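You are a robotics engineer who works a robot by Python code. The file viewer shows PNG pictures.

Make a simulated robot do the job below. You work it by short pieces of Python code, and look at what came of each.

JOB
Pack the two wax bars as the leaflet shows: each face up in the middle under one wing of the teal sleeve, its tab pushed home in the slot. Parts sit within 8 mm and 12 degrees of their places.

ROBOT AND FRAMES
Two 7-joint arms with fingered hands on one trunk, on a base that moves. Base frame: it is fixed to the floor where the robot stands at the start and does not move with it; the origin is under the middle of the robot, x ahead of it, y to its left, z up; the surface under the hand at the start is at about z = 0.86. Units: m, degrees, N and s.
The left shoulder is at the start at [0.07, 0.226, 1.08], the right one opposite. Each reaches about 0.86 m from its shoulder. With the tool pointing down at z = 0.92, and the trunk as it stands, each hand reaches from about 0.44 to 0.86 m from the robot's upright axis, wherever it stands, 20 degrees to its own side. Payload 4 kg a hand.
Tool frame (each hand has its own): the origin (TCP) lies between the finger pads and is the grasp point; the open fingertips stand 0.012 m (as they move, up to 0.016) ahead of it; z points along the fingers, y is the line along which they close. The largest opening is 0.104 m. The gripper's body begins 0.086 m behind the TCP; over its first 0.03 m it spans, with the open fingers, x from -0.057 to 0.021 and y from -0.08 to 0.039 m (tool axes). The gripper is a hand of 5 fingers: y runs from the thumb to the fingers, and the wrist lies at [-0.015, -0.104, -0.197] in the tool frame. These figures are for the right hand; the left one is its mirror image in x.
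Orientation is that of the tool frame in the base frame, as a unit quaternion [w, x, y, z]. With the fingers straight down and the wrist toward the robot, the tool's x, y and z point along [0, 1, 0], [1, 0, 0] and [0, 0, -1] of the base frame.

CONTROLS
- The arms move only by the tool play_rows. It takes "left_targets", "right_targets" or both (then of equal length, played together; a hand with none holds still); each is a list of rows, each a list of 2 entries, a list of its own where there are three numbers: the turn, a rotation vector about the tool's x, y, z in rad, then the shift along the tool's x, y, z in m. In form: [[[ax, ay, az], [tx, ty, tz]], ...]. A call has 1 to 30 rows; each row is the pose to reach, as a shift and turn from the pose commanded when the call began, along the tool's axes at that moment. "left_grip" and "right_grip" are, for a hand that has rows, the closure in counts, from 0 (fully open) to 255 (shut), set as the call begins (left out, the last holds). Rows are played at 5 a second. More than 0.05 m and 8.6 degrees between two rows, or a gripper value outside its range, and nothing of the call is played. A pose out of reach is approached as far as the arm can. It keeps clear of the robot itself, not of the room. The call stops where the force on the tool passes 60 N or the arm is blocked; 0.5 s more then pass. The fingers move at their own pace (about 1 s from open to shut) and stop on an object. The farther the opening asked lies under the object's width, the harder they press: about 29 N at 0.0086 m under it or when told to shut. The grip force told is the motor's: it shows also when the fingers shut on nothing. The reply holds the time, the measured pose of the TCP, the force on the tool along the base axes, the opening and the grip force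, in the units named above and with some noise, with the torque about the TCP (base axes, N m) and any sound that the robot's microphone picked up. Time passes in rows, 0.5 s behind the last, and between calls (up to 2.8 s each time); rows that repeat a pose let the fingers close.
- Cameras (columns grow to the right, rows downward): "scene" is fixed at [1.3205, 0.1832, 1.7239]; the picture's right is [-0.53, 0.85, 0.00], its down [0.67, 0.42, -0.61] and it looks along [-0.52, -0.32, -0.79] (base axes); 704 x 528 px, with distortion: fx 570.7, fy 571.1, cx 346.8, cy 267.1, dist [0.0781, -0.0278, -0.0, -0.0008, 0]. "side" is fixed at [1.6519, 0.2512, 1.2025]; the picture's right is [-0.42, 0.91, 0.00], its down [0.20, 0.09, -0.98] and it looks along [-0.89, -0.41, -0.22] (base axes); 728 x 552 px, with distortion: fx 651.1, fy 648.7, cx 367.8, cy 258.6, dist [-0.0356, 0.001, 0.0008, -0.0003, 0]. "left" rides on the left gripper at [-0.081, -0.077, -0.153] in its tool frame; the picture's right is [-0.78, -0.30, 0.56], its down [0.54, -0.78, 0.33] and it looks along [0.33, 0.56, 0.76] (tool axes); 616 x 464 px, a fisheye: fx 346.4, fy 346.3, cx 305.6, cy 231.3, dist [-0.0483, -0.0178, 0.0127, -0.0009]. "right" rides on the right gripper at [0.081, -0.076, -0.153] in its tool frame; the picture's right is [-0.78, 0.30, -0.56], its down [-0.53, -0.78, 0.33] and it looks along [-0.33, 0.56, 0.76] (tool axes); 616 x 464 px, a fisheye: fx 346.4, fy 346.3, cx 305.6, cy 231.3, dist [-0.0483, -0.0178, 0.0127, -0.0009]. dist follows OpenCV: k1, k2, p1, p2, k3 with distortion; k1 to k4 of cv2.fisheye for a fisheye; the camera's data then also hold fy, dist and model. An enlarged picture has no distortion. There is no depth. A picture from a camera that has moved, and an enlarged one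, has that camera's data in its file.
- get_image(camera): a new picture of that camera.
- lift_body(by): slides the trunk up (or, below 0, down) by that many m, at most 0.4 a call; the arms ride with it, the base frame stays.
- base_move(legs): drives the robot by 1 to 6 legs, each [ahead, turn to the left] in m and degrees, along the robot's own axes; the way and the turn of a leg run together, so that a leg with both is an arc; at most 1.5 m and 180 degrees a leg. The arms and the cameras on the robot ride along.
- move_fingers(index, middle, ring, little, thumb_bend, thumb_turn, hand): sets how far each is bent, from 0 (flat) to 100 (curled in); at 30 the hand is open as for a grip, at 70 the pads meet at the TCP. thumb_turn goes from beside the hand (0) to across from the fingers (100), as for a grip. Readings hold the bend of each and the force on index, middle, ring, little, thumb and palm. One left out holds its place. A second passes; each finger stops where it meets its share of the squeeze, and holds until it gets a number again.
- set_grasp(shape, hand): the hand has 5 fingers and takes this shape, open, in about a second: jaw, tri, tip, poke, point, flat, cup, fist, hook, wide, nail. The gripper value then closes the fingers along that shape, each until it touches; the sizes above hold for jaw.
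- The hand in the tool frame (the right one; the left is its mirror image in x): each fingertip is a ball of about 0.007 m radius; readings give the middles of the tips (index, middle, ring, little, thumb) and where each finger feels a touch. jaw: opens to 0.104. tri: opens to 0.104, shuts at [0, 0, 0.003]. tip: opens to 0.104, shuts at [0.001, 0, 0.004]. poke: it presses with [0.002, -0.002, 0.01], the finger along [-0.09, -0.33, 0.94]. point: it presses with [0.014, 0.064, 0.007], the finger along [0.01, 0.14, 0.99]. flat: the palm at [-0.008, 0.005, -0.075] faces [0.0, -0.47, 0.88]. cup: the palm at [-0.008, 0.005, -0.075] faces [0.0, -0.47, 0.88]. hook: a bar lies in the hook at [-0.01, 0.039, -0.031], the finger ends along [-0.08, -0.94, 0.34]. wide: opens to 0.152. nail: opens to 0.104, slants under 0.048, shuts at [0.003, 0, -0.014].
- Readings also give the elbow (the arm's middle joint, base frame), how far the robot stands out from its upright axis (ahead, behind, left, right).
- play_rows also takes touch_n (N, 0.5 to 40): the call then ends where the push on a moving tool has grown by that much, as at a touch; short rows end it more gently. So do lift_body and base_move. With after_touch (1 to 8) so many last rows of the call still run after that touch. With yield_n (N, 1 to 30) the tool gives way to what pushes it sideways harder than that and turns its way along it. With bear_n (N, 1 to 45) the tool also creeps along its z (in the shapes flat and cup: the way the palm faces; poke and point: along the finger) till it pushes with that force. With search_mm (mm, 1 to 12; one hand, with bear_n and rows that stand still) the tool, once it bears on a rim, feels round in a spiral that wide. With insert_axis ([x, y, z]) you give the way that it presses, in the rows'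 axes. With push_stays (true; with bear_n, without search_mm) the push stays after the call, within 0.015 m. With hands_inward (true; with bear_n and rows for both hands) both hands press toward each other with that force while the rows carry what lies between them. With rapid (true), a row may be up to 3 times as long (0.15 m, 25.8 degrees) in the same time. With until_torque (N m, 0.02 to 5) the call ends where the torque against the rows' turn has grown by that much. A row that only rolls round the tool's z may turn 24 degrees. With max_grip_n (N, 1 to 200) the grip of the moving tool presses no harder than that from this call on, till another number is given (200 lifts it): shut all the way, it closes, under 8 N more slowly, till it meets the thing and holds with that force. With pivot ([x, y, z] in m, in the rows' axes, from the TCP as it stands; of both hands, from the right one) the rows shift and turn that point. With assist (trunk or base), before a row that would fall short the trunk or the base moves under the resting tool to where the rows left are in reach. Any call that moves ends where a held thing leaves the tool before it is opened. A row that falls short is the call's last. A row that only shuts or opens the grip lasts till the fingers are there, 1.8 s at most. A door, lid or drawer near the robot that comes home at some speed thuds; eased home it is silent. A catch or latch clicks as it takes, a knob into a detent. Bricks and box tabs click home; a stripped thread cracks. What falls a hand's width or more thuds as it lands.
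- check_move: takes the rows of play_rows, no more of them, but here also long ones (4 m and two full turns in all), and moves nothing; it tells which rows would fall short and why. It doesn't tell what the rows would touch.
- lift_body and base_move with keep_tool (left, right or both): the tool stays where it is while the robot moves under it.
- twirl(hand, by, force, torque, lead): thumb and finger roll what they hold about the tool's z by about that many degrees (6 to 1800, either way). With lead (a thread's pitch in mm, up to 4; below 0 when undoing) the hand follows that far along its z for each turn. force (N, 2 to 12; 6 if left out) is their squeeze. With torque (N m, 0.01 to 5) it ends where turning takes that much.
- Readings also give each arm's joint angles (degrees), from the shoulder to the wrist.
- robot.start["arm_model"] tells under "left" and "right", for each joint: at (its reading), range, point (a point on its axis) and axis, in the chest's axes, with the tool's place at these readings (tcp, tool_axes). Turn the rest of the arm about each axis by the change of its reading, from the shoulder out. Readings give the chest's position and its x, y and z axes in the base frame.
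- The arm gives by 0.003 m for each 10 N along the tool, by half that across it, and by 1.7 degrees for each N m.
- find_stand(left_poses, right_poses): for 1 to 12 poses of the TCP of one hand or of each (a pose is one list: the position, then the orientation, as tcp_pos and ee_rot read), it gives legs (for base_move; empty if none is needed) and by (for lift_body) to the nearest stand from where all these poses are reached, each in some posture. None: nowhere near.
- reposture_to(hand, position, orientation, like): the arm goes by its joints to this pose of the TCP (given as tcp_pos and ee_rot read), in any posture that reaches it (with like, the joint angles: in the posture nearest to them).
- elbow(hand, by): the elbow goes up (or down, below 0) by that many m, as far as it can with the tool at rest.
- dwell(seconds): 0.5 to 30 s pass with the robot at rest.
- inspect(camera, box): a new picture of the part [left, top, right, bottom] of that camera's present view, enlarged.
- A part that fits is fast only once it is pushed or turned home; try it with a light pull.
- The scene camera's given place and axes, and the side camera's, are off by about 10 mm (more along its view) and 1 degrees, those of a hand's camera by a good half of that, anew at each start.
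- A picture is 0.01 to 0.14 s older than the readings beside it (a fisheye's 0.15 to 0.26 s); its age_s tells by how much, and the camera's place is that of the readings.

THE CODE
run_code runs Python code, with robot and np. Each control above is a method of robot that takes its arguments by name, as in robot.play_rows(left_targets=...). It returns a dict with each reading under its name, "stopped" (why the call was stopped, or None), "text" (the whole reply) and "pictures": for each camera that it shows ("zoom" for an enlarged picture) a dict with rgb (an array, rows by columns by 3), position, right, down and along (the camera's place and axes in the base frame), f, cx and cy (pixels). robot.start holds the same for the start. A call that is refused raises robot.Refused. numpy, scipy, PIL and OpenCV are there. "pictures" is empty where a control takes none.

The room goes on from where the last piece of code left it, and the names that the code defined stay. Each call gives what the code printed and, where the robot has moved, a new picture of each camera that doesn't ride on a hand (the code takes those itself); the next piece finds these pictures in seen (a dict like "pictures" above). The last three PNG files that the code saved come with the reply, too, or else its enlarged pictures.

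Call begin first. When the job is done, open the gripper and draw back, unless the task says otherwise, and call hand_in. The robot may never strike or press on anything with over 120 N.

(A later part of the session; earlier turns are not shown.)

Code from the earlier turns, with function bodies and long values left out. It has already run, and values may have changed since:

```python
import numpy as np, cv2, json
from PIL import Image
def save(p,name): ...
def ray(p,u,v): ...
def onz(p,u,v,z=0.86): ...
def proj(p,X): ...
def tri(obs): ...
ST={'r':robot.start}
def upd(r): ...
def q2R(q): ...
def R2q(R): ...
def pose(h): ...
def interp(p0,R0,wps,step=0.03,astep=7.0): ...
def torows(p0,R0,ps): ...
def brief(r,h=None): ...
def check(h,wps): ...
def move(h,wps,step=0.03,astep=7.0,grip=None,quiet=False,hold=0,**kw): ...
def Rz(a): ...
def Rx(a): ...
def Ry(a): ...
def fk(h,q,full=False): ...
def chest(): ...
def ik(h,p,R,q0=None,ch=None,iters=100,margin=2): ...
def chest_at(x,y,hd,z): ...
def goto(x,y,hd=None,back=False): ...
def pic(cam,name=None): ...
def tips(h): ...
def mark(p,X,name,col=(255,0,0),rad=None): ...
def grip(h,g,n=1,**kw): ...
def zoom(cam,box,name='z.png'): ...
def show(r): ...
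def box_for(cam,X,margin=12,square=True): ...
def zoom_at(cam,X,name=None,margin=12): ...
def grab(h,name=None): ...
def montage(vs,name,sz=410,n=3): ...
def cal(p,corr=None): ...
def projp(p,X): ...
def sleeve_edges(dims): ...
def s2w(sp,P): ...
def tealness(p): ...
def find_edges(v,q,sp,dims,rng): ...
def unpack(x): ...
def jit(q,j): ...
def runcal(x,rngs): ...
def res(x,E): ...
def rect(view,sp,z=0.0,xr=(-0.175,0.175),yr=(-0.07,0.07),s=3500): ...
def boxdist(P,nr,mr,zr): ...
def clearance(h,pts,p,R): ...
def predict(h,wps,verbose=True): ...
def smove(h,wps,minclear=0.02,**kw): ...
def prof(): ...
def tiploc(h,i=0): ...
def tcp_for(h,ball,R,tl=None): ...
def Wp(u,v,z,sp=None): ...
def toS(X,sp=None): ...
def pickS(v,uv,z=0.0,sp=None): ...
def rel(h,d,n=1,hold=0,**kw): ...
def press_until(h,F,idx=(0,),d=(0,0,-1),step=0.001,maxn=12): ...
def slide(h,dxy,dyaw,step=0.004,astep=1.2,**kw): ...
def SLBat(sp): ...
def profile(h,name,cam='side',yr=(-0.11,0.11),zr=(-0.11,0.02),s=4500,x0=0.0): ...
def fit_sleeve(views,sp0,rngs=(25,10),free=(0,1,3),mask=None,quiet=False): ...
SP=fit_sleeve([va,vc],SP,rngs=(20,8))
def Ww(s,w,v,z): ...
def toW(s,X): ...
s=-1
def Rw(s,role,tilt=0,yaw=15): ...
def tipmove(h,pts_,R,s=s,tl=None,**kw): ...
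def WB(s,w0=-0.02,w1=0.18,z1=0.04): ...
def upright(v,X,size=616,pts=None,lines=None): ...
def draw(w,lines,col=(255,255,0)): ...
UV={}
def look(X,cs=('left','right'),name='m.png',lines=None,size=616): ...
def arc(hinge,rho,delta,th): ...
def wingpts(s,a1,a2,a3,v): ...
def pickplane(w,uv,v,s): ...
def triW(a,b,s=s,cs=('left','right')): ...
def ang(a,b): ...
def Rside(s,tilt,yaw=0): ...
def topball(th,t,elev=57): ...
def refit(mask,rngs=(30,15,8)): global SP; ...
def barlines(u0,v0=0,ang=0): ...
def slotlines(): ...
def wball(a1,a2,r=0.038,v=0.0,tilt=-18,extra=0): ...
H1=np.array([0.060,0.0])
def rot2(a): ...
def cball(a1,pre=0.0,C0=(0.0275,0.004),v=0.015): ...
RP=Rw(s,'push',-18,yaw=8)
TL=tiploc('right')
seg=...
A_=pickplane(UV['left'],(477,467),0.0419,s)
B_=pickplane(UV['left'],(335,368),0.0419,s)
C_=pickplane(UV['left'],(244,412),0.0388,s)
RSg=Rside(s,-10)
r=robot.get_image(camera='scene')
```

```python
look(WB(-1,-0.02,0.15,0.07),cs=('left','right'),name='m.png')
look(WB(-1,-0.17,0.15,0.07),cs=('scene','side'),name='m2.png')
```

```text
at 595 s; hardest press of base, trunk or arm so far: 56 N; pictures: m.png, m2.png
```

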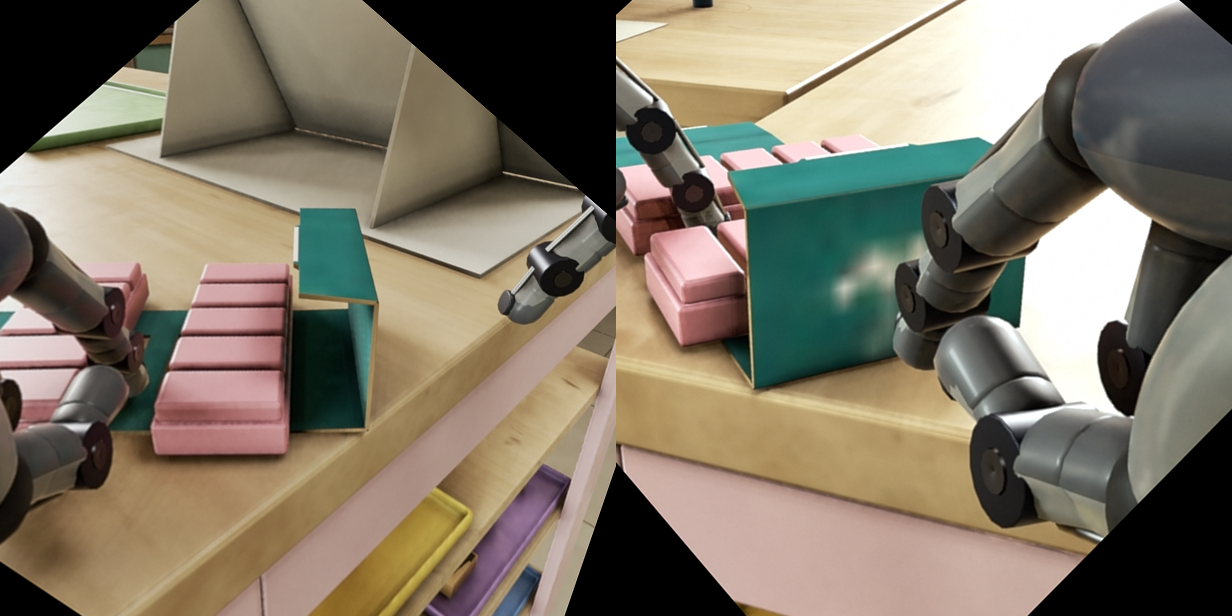

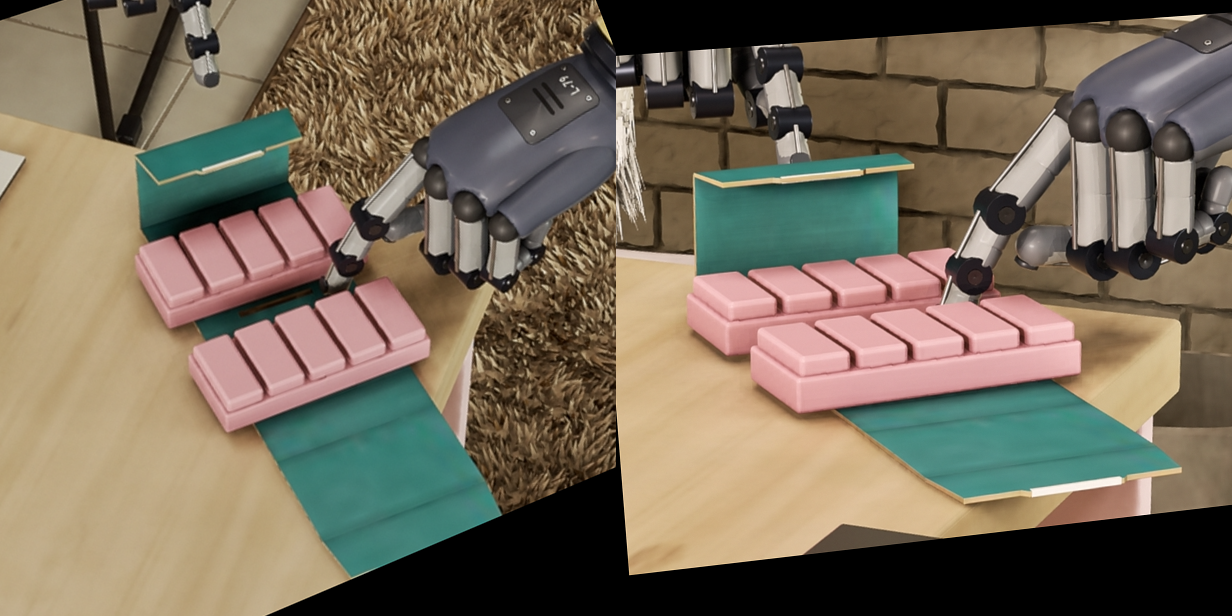

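```python
print('right tips local',((tips('right')-pose('right')[0])@pose('right')[1]).round(3))
r=press_until('left',4.0)
print(toW(-1,tips('left')[0]))
vv=Wp(0,1,0)-Wp(0,0,0)
r=slide('left',vv[:2]*0.021,0,step=0.002)
print(toW(-1,tips('left')[0]), r['left_finger forces'])
SP0=SP.copy(); SP[:2]+=vv[:2]*0.019
va,vc=refit(lambda P:P[0]>-0.06); print(SP, SP-SP0)
look(WB(-1,-0.02,0.15,0.07),cs=('left','right'),name='m.png',lines=slotlines())
look(WB(-1,-0.17,0.15,0.07),cs=('scene','side'),name='m2.png',lines=slotlines())
```

```text
right tips local [[ 0.014  0.062 -0.001]
 [-0.01  -0.007 -0.058]
 [-0.025 -0.009 -0.062]
 [-0.037 -0.01  -0.067]
 [ 0.017  0.031 -0.027]]
press 8 [0.5121, 0.1802, 0.8552] [4.3, 0.1, 0.0, 0.0, 0.0, 0.0] [-0.6, 1.0, 4.3] None
[[0.001  0.0284 0.0049]]
t=601.7 stopped=None
 left pos [0.5016, 0.1979, 0.8559] q [0.087, 0.961, 0.262, 0.024] F [1.0, -1.3, 4.1] w 0.096 gf 0.1 ff [3.7, 0.0, 0.0, 0.1, 0.0, 0.0]
 left joints allow a turn about the tool's z of: [270.0, -20.0] | hardest press of base, trunk or arm so far: 56 N | stops so far: 1
[[0.0008 0.0483 0.0048]] [3.7, 0.0, 0.0, 0.1, 0.0, 0.0]
['side', 'scene'] [38, 26] rms 0.37 [ 0.5373  0.1125  0.8624 31.1129]
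[ 0.5373  0.1125  0.8624 31.1129] [-0.0089  0.0165  0.      0.5375]
at 602 s; hardest press of base, trunk or arm so far: 56 N; pictures: scene, side, m.png, m2.png
```

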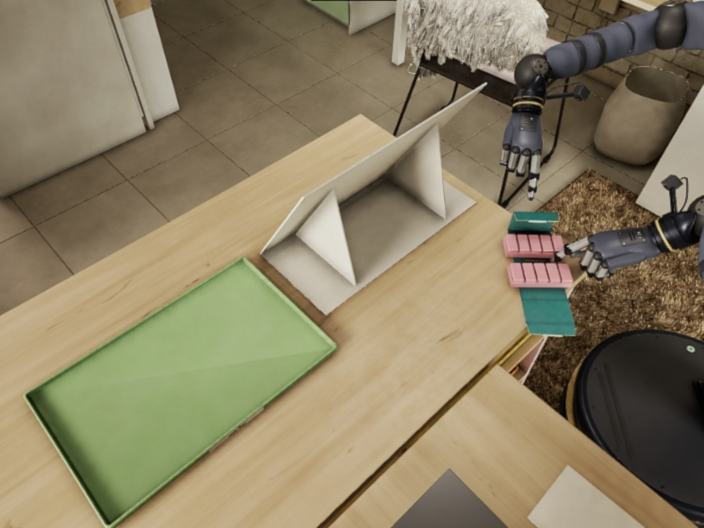

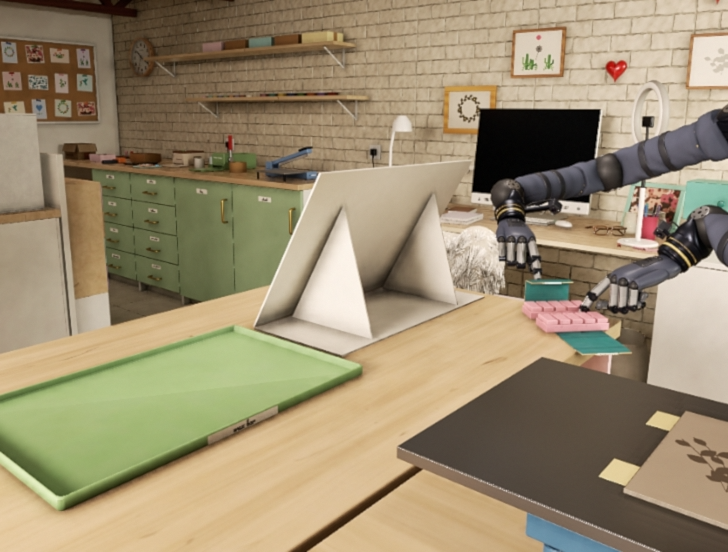

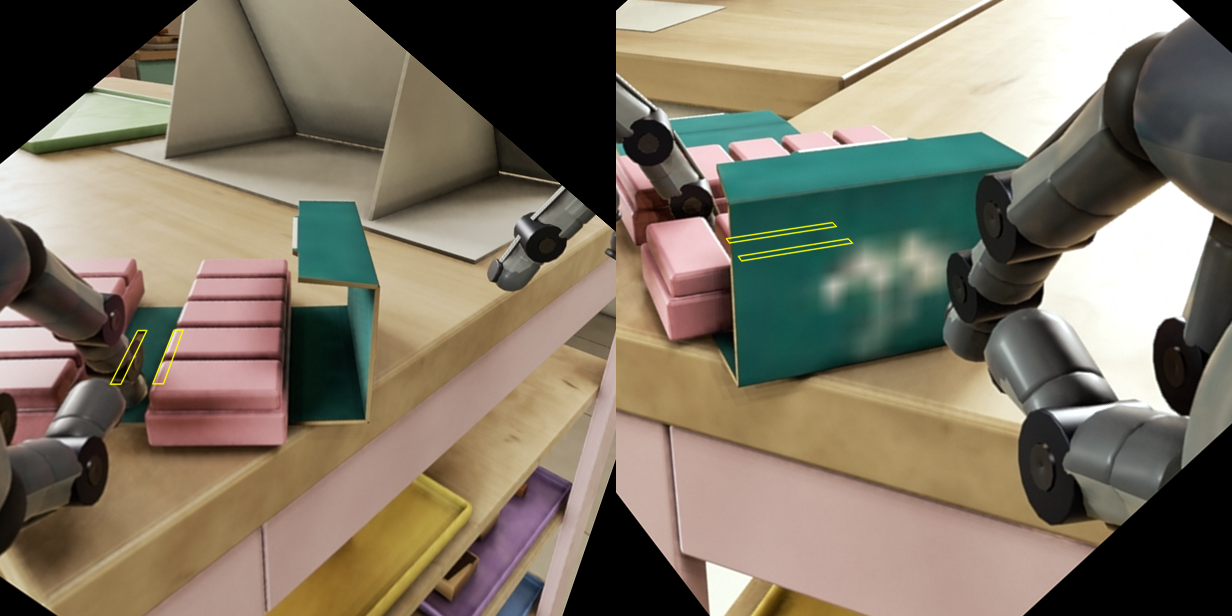

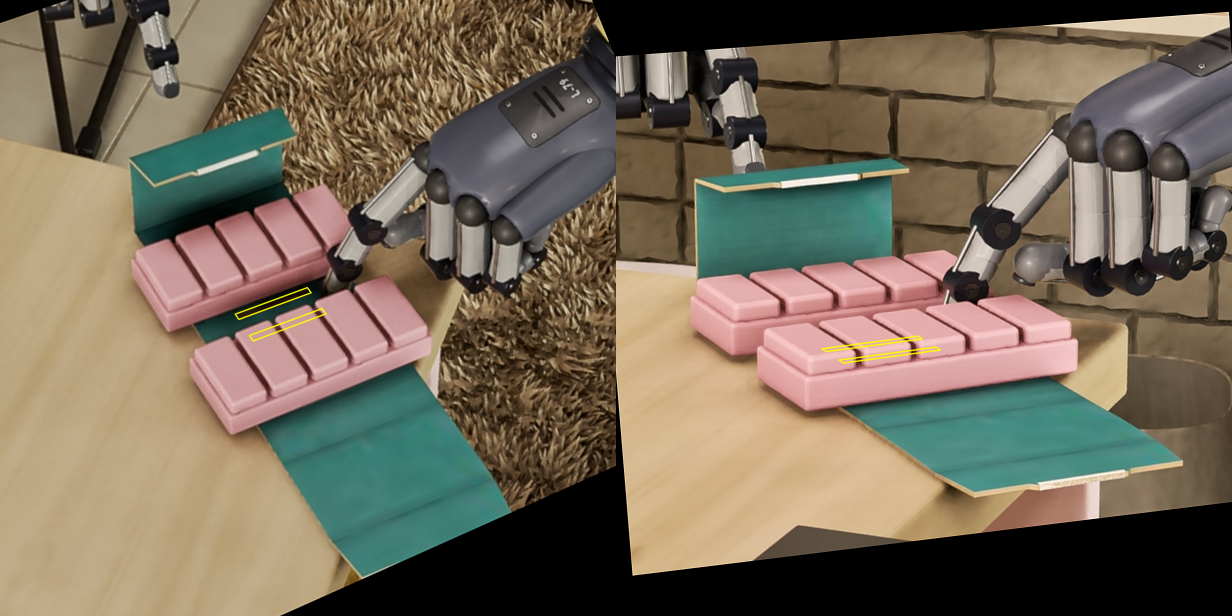

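```python
nv=np.array([0.968,-0.25]);mv=np.array([0.25,0.968])
for sg in(-1,1):
  for w,v in((0.0865,0.0419),(0.0865,0.02),(0.06,0.0419),(0.086,0.036)):
    X=Ww(sg,w,v,0);print(sg,w,v,'overhang end %.4f left %.4f'%(0.417-X[:2]@nv, X[:2]@mv-0.3175))
def tedge():
    L=[]
    for z in(0.8605,):
        L.append(np.array([np.r_[0.417*nv+m*mv,z] for m in np.linspace(0.1,0.3175,12)]))
        L.append(np.array([np.r_[n*nv+0.3175*mv,z] for n in np.linspace(0.417,0.62,12)]))
    return L
print(type(slotlines()),np.array(slotlines()[0]).shape)
B=np.array([Ww(-1,w,v,z) for w in(0.05,0.11) for v in(0.01,0.06) for z in(-0.02,0.02)])
look(B,cs=('left','right'),name='m.png',lines=tedge())
for tilt in(-18,-28,-38):
  for yaw in(8,25,40):
    R=Rw(-1,'push',tilt,yaw=yaw);print(tilt,yaw,end=' ')
    predict('right',[(tcp_for('right',Ww(-1,0.09,0.036,-0.009),R),R)])
print(ST['r']['right_joint angles'],ST['r']['right_elbow'] if 'right_elbow' in ST['r'] else ST['r'].keys())
```

```text
-1 0.0865 0.0419 overhang end 0.0154 left -0.1068
-1 0.0865 0.02 overhang end -0.0002 left -0.1221
-1 0.06 0.0419 overhang end -0.0031 left -0.0879
-1 0.086 0.036 overhang end 0.0109 left -0.1105
1 0.0865 0.0419 overhang end -0.1056 left 0.0168
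1 0.0865 0.02 overhang end -0.1212 left 0.0015
1 0.06 0.0419 overhang end -0.0870 left -0.0021
1 0.086 0.036 overhang end -0.1094 left 0.0123
<class 'list'> (5, 3)
-18 8 right pred elbow [-0.017  0.129  1.05 ] q [ 48.  52. -65.  90. 117. -51. -72.] err 0.0000 {'press': 0.764, 'bed': 0.629, 'stand': 0.092, 'rib': 0.132}
-18 25 right pred elbow [-0.057  0.142  1.069] q [ 46.  60. -71. 104. 103. -29. -47.] err 0.0001 {'press': 0.763, 'bed': 0.641, 'stand': 0.098, 'rib': 0.144}
-18 40 right pred elbow [-0.074  0.153  1.071] q [ 43.  63. -72. 116.  55. -22.   6.] err 0.0001 {'press': 0.755, 'bed': 0.645, 'stand': 0.101, 'rib': 0.147}
-28 8 right pred elbow [-0.017  0.144  1.024] q [ 40.  50. -59.  84. 129. -52. -86.] err 0.0000 {'press': 0.773, 'bed': 0.638, 'stand': 0.093, 'rib': 0.138}
-28 25 right pred elbow [-0.065  0.165  1.038] q [ 34.  58. -61. 100. 123. -27. -73.] err 0.0000 {'press': 0.772, 'bed': 0.651, 'stand': 0.1, 'rib': 0.146}
-28 40 right pred elbow [-0.086  0.177  1.046] q [ 30.  62. -64. 112.  66.  -9. -12.] err 0.0001 {'press': 0.763, 'bed': 0.654, 'stand': 0.102, 'rib': 0.149}
-38 8 right pred elbow [-0.009  0.159  0.998] q [ 35.  46. -53.  77. 139. -57. -99.] err 0.0000 {'press': 0.779, 'bed': 0.644, 'stand': 0.094, 'rib': 0.142}
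-38 25 right pred elbow [-0.061  0.192  1.   ] q [ 22.  53. -49.  94. 139. -32. -95.] err 0.0000 {'press': 0.777, 'bed': 0.657, 'stand': 0.099, 'rib': 0.147}
-38 40 right pred elbow [-0.087  0.219  0.997] q [ 12.  55. -46. 107. 133. -10. -89.] err 0.0001 {'press': 0.768, 'bed': 0.66, 'stand': 0.102, 'rib': 0.149}
[52.0, 53.0, -61.9, 82.2, 122.1, -59.5, -75.4] [-0.0225, 0.1259, 1.0657]
at 602 s; hardest press of base, trunk or arm so far: 56 N; pictures: m.png
```

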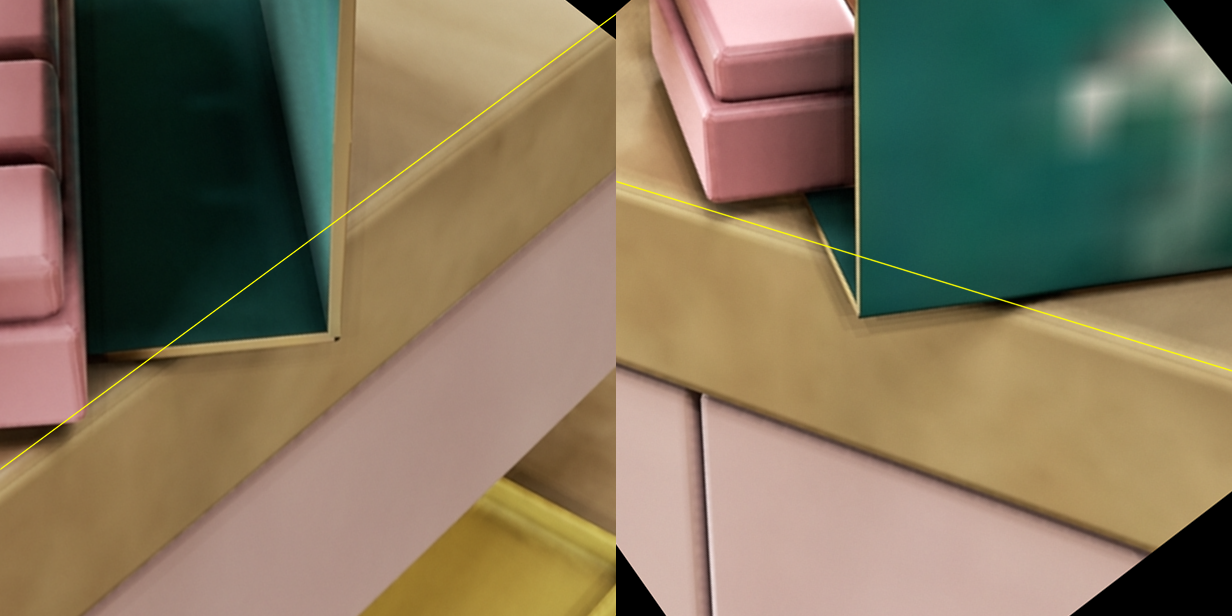

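```python
r=press_until('left',5.5,maxn=4)
RL=Rw(-1,'push',-32,yaw=25)
tipmove('right',[(0.14,0.037,0.02),(0.115,0.037,-0.009),(0.100,0.037,-0.010)],RL,step=0.012,astep=5,hold=1)
va,vc=refit(lambda P:P[0]>-0.06); print(SP)
print(toW(-1,tips('right')), toW(-1,tips('left')[0]), ST['r']['left_finger forces'])
B=np.array([Ww(-1,w,v,z) for w in(0.04,0.13) for v in(0.0,0.06) for z in(-0.025,0.03)])
look(B,cs=('left','right'),name='m.png',lines=tedge()+[wingpts(-1,0,86,88,0.0419)])
```

```text
press 1 [0.5014, 0.1979, 0.8562] [5.7, 0.1, 0.0, 0.1, 0.0, 0.0] [0.6, -0.4, 6.6] None
right tip [ 0.0991  0.0379 -0.01  ] F [-0.8, -0.2, -0.6] ff [0.0, 0.0, 0.0, 0.0, 0.1, 0.0]  []
['side', 'scene'] [38, 27] rms 0.35 [ 0.5372  0.1127  0.8624 31.1983]
[ 0.5372  0.1127  0.8624 31.1983]
[[ 0.099   0.0378 -0.01  ]
 [ 0.1896  0.0545  0.002 ]
 [ 0.1998  0.0419  0.0047]
 [ 0.2079  0.0328  0.0084]
 [ 0.1341  0.058  -0.0038]] [[0.0004 0.03   0.0051]] [4.3, 0.0, 0.0, 0.1, 0.0, 0.1]
at 605 s; hardest press of base, trunk or arm so far: 56 N; pictures: scene, side, m.png
```

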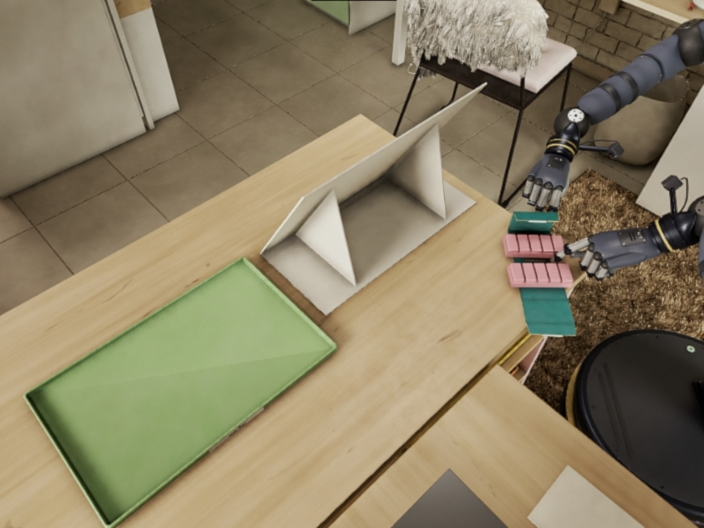

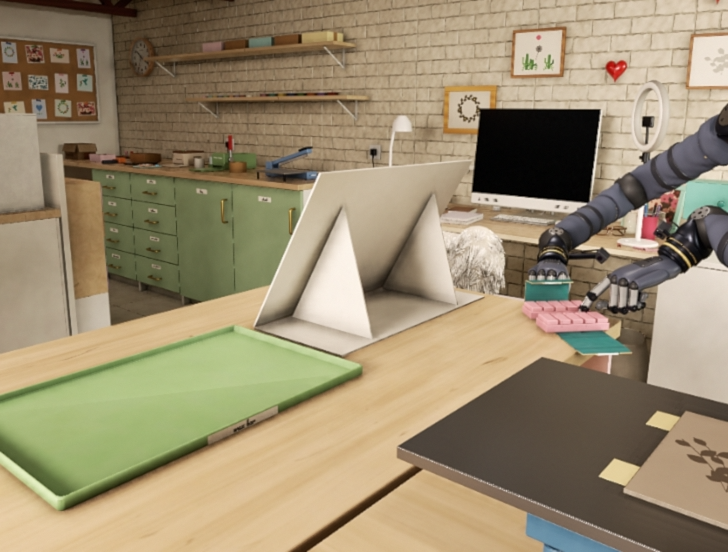

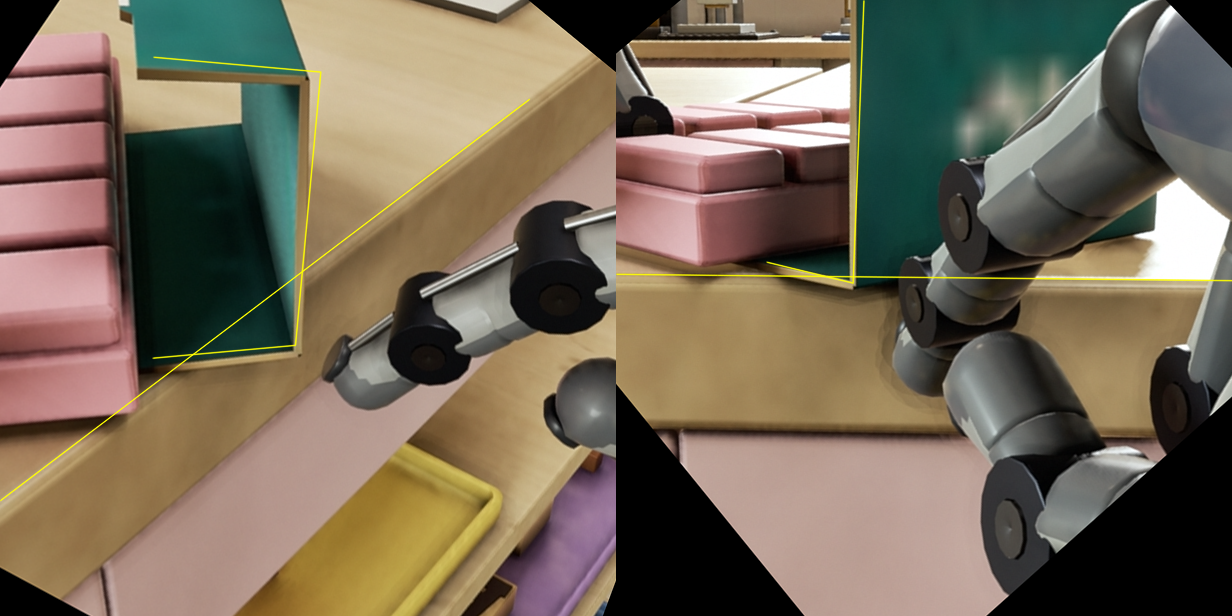

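```python
def lball(a1,v=0.035):
    K=H1+rot2(a1)@np.array([0.0265,-0.002])+np.array([0.0030,-0.0068])
    Wl=H1+rot2(a1)@np.array([0.0205,-0.0093])
    t=np.clip((a1-12)/(40-12),0,1)
    b=K*(1-t)+Wl*t
    return (b[0],v,b[1])
print([np.round(lball(a),4) for a in(0,10,20,30,40,50,70,90)])
r=press_until('left',5.5,maxn=3)
TLp=tiploc('right')
tipmove('right',[(0.090,0.035,-0.0105),lball(0)]+[lball(a) for a in(5,10,15,20)],RL,tl=TLp,step=0.002,hold=1)
B=np.array([Ww(-1,w,v,z) for w in(0.02,0.12) for v in(0.0,0.06) for z in(-0.015,0.06)])
look(B,cs=('left','right'),name='m.png',lines=[wingpts(-1,20,88,88,0.0419)])
```

```text
[array([ 0.0895,  0.035 , -0.0088]), array([ 0.0894,  0.035 , -0.0042]), array([ 0.0868,  0.035 , -0.0002]), array([0.084 , 0.035 , 0.0031]), array([0.0817, 0.035 , 0.0061]), array([0.0803, 0.035 , 0.0097]), array([0.0758, 0.035 , 0.0161]), array([0.0693, 0.035 , 0.0205])]
press 1 [0.5021, 0.1972, 0.8535] [6.5, 0.0, 0.0, 0.0, 0.0, 0.1] [0.4, -1.0, 7.3] None
right tip [ 0.0878  0.0327 -0.0032] F [-2.0, -0.3, -0.7] ff [2.1, 0.0, 0.0, 0.1, 0.0, 0.1]  []
at 609 s; hardest press of base, trunk or arm so far: 56 N; pictures: scene, side, m.png
```

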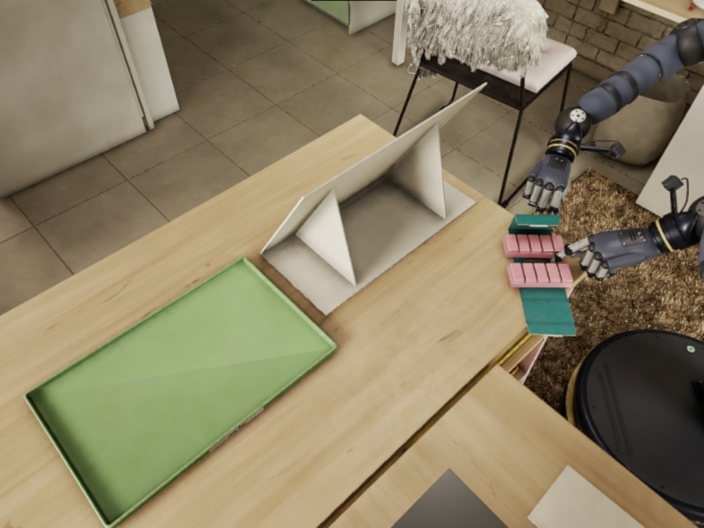

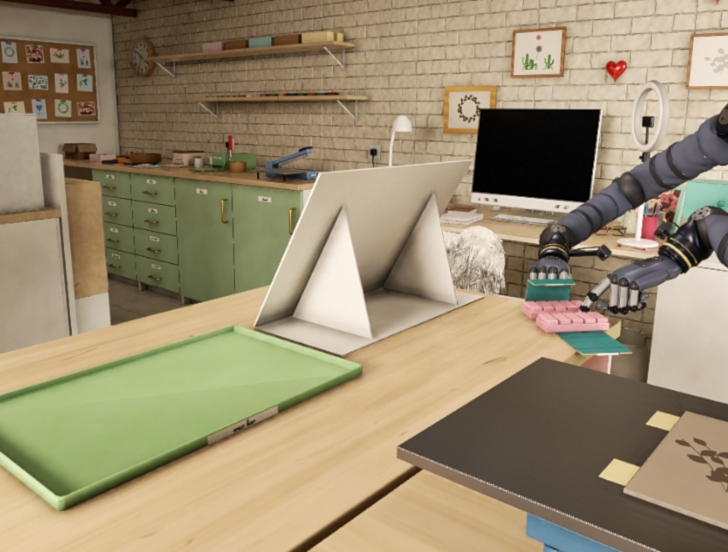

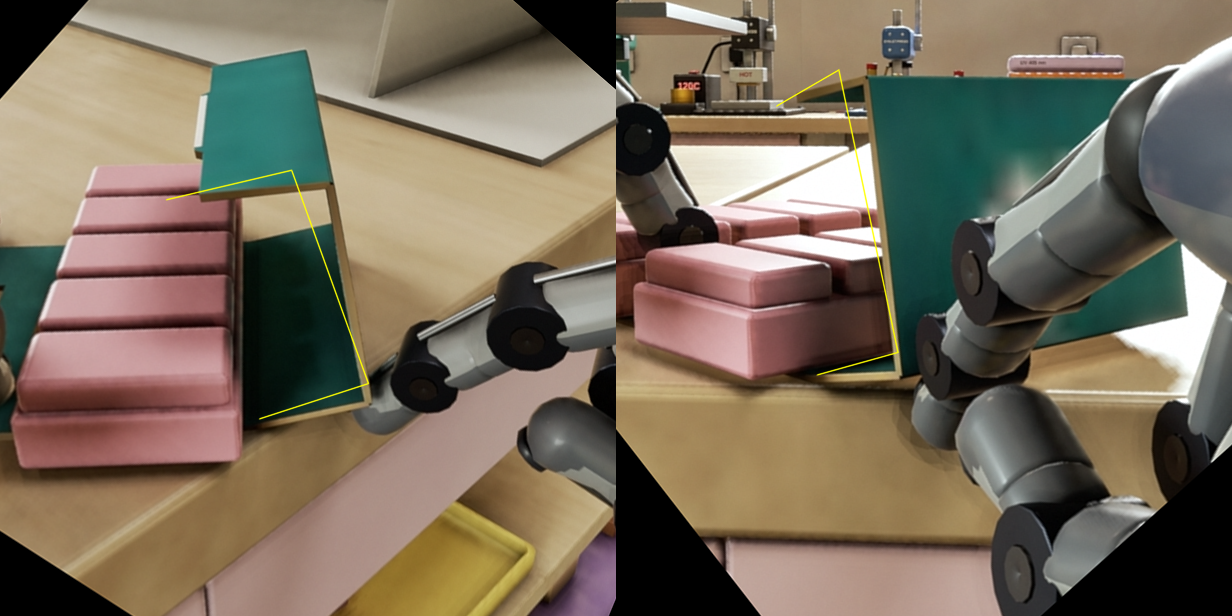

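```python
print(tiploc('right'),TLp)
tipmove('right',[(0.088,0.035,0.001),(0.086,0.035,0.004),lball(40)],RL,step=0.002,hold=1)
print(ST['r']['left_finger forces'])
look(B,cs=('left','right'),name='m.png',lines=[wingpts(-1,40,88,88,0.0419)])
```

```text
[0.0122 0.0617 0.0001] [ 0.0137  0.0619 -0.0005]
right tip [0.0822 0.0361 0.008 ] F [-1.0, -1.2, -2.1] ff [1.4, 0.1, 0.0, 0.1, 0.0, 0.0]  []
[6.1, 0.0, 0.0, 0.0, 0.0, 0.1]
at 611 s; hardest press of base, trunk or arm so far: 56 N; pictures: scene, side, m.png
```

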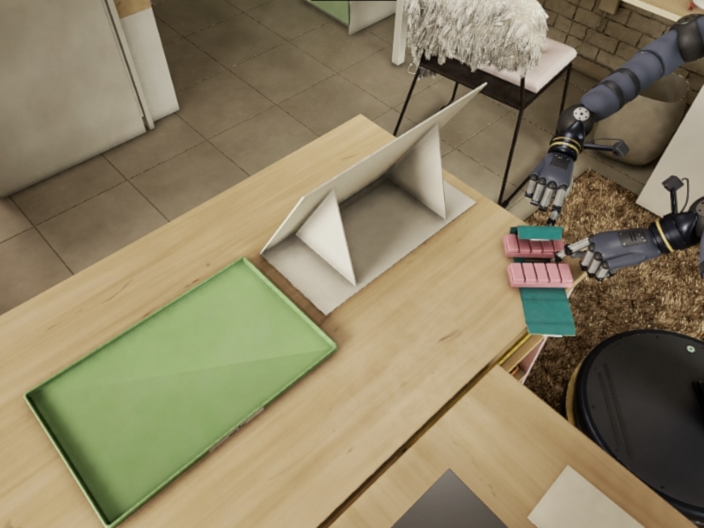

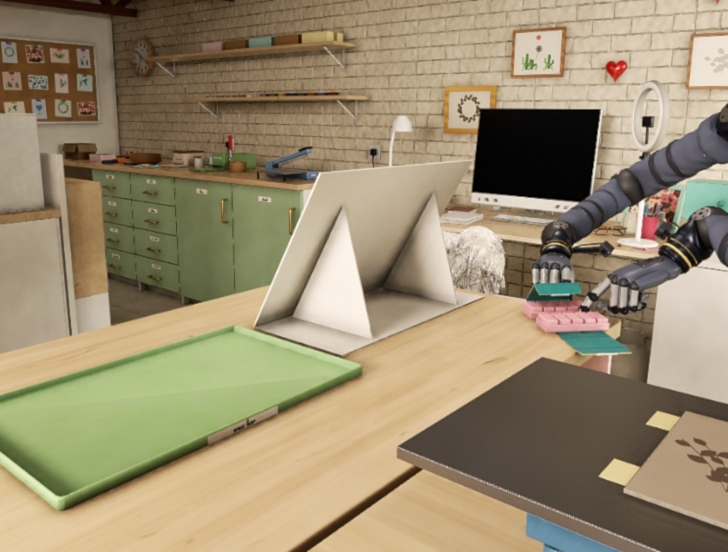

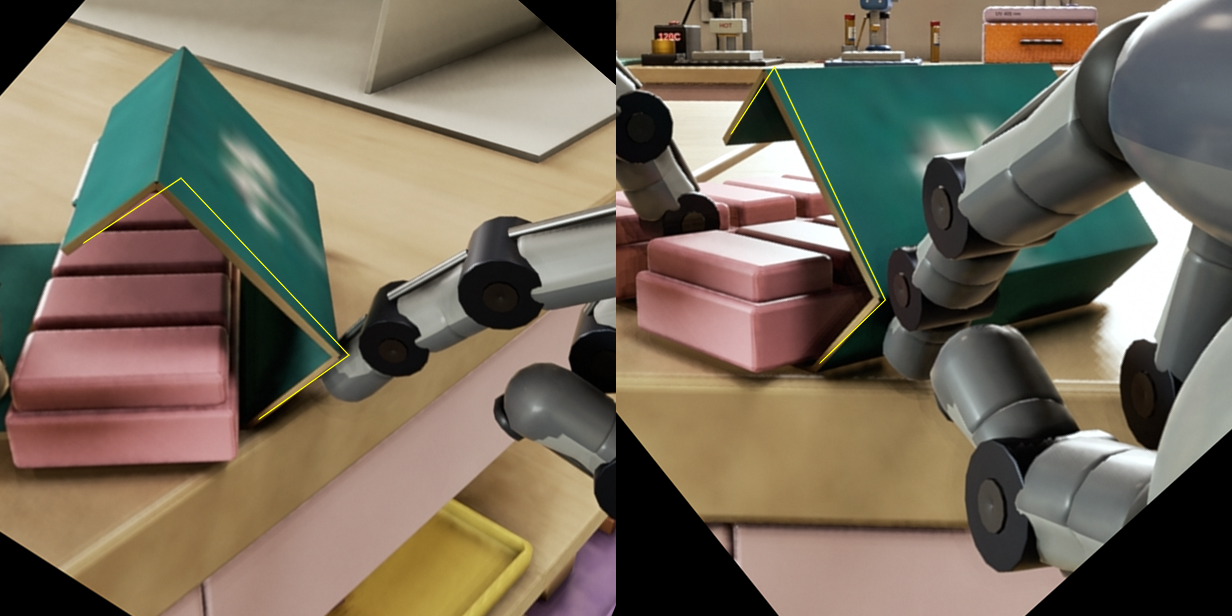

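```python
tipmove('right',[lball(a,0.033) for a in(46,52,58)],RL,step=0.002,hold=1)
look(B,cs=('left','right'),name='m.png',lines=[wingpts(-1,58,88,88,0.0419)])
tipmove('right',[lball(50,0.034),lball(42,0.035),(0.087,0.035,0.005),(0.090,0.035,0.002)],RL,step=0.002,hold=1)
look(B,cs=('left','right'),name='m2.png',lines=[wingpts(-1,22,88,88,0.0419)])
```

```text
right tip [0.0778 0.0308 0.012 ] F [-0.8, -0.3, -1.1] ff [1.5, 0.0, 0.0, 0.0, 0.1, 0.0]  []
right tip [0.0883 0.0369 0.0011] F [0.4, 0.4, 0.4] ff [0.0, 0.0, 0.0, 0.0, 0.0, 0.0]  []
at 615 s; hardest press of base, trunk or arm so far: 56 N; pictures: scene, side, m.png, m2.png
```

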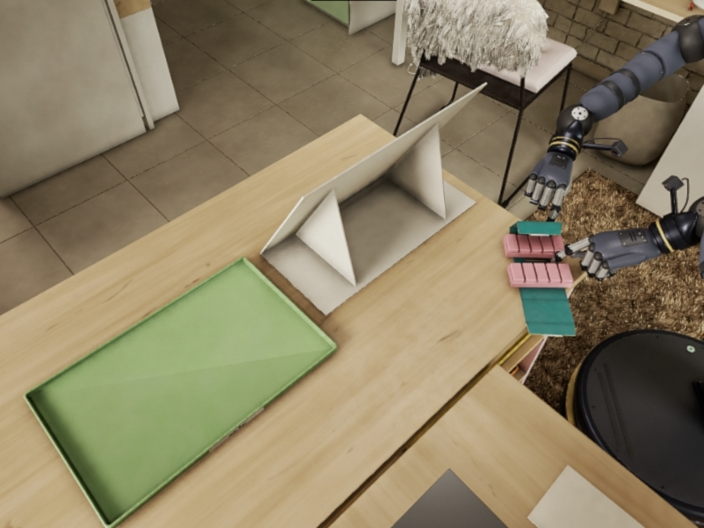

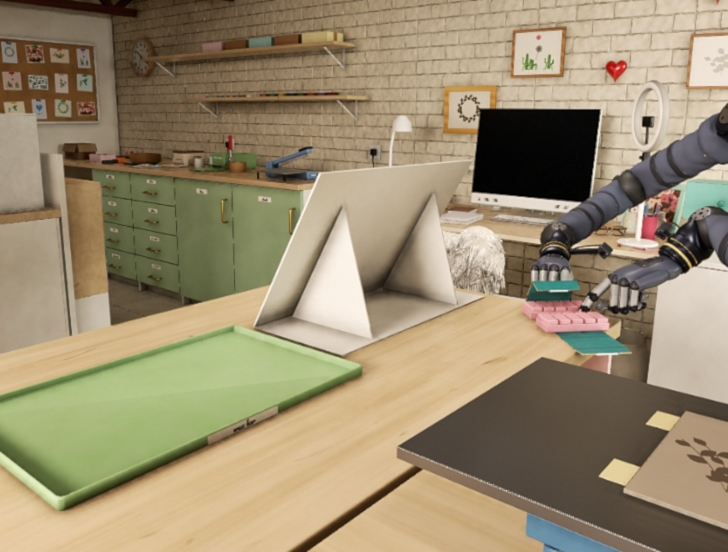

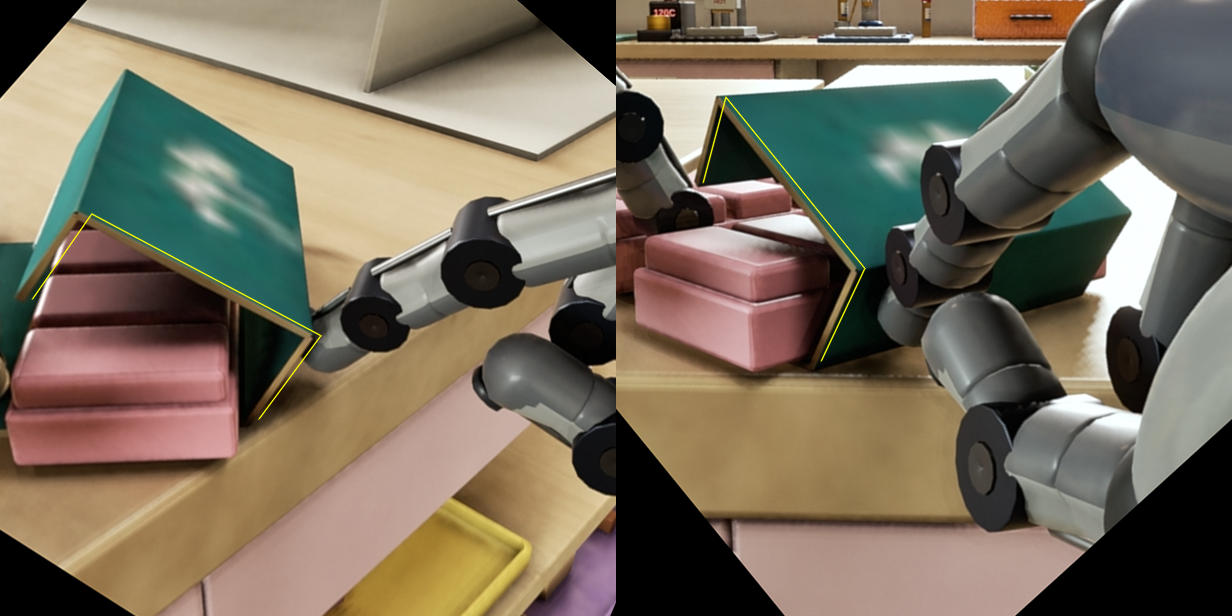

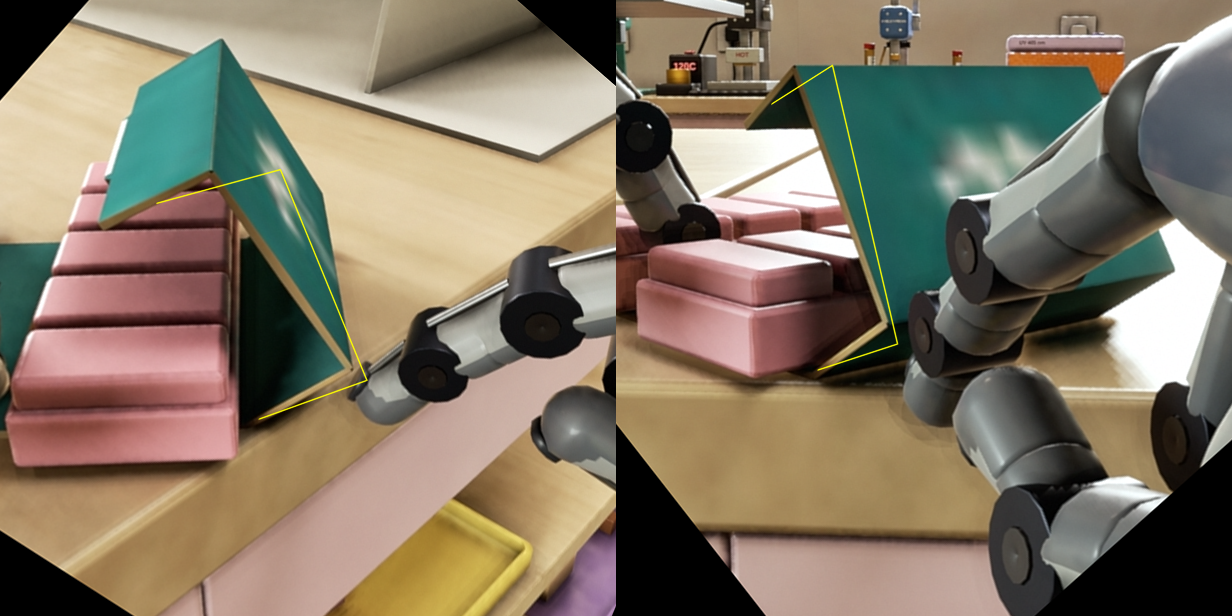

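```python
rel('left',(0,0,0.004),n=2); rel('left',(0,0,0.028),n=3)
RS0=Rside(-1,0)
tipmove('left',[(-0.033,0.0215,0.040),(-0.033,0.0215,0.029)],RS0,step=0.008,astep=4,hold=1)
va,vc=refit(lambda P:P[0]>-0.06); print(SP)
r=press_until('left',6.5)
print(toW(-1,tips('left')).round(4))
va,vc=refit(lambda P:P[0]>-0.06); print(SP)
B=np.array([Ww(-1,w,v,z) for w in(-0.05,0.10) for v in(-0.02,0.06) for z in(-0.005,0.05)])
look(B,cs=('left','right'),name='m.png',lines=[wingpts(-1,32,88,88,0.0419)]+slotlines())
look(B,cs=('scene','side'),name='m2.png',lines=[wingpts(-1,32,88,88,-0.0419)]+slotlines())
```

```text
left tip [-0.034   0.0183  0.0274] F [0.6, -0.4, -0.7] ff [0.1, 0.0, 0.0, 0.0, 0.0, 0.0]  []
['side', 'scene'] [37, 26] rms 0.35 [ 0.537   0.1129  0.8624 30.9433]
[ 0.537   0.1129  0.8624 30.9433]
press 7 [0.5339, 0.2054, 0.8864] [6.7, 0.1, 0.1, 0.1, 0.0, 0.0] [0.1, 1.4, 6.9] None
[[-0.032   0.0164  0.0259]
 [-0.0551  0.0888  0.0825]
 [-0.0698  0.0914  0.0871]
 [-0.0815  0.0923  0.0909]
 [-0.0275  0.0511  0.0516]]
['side', 'scene'] [37, 32] rms 0.36 [ 0.5371  0.113   0.8624 30.8496]
[ 0.5371  0.113   0.8624 30.8496]
at 623 s; hardest press of base, trunk or arm so far: 56 N; pictures: scene, side, m.png, m2.png
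```

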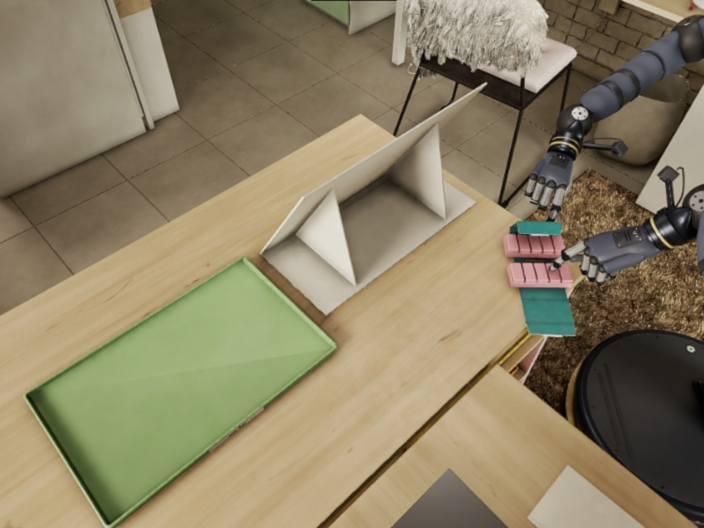

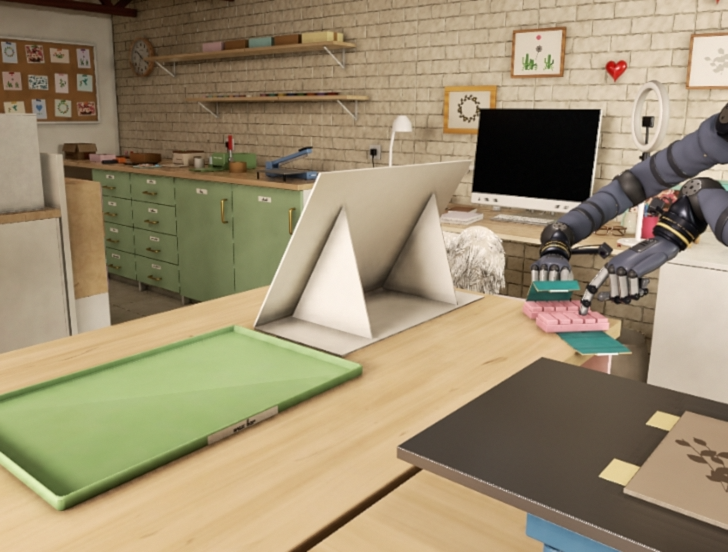

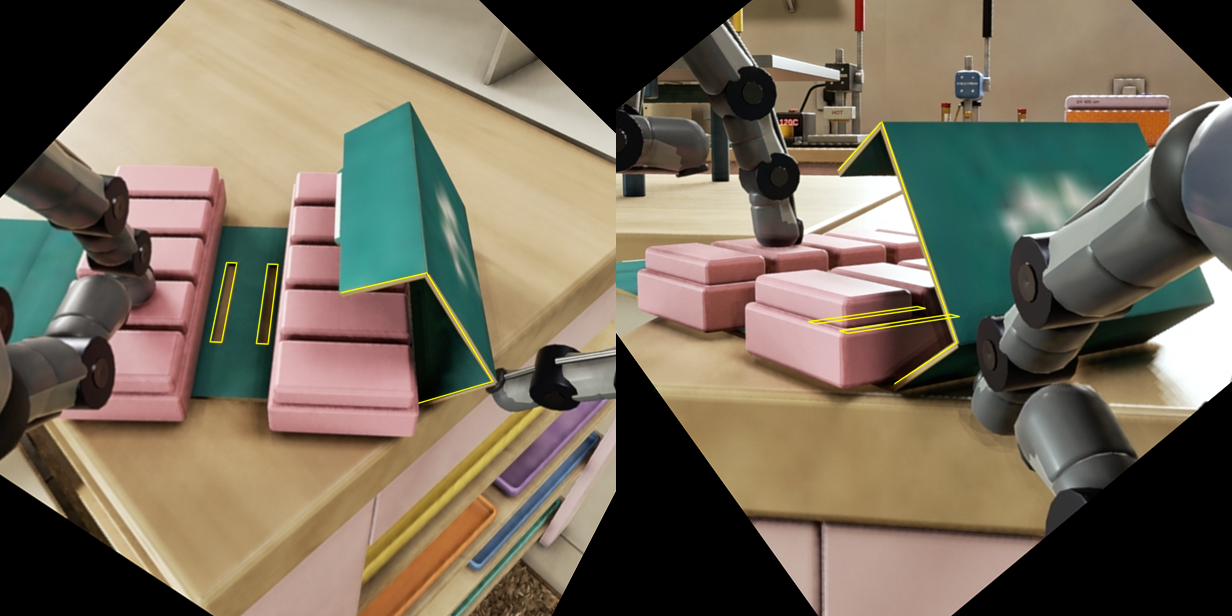

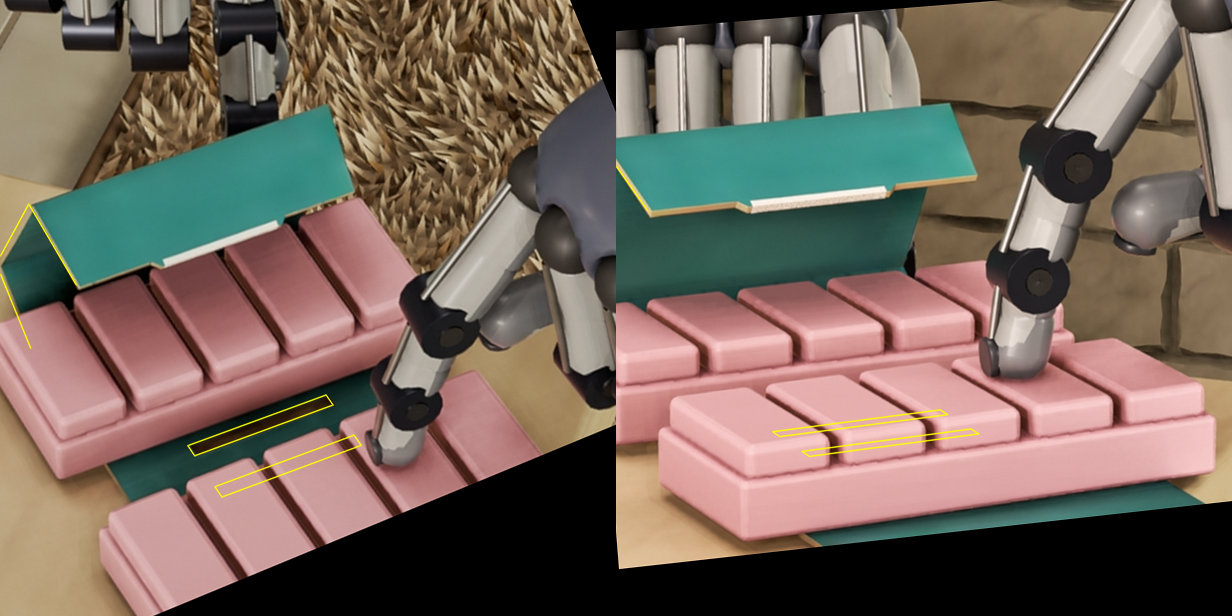

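```python
tipmove('right',[(0.090,0.035,0.0065),(0.089,0.019,0.0070)],RL,tl=TLp,step=0.004)
tipmove('right',[lball(a,0.019) for a in(42,48,54,60,66,72,78)],RL,tl=TLp,step=0.002,hold=1)
print(ST['r']['left_finger forces'])
va,vc=refit(lambda P:P[0]>-0.06); print(SP)
look(B,cs=('left','right'),name='m.png',lines=[wingpts(-1,78,88,88,0.0419)]+slotlines())
look(B,cs=('scene','side'),name='m2.png',lines=[wingpts(-1,78,88,88,-0.0419)]+slotlines())
```

```text
right tip [0.0891 0.0193 0.0088] F [-0.7, 0.8, 0.2] ff [0.0, 0.1, 0.1, 0.1, 0.0, 0.0]  []
right tip [0.0728 0.0207 0.0156] F [-0.9, -1.4, -2.3] ff [2.0, 0.1, 0.0, 0.1, 0.0, 0.0]  []
[7.2, 0.1, 0.0, 0.2, 0.1, 0.0]
['side', 'scene'] [37, 31] rms 0.35 [ 0.5372  0.1132  0.8624 30.8259]
[ 0.5372  0.1132  0.8624 30.8259]
at 629 s; hardest press of base, trunk or arm so far: 56 N; pictures: scene, side, m.png, m2.png
```

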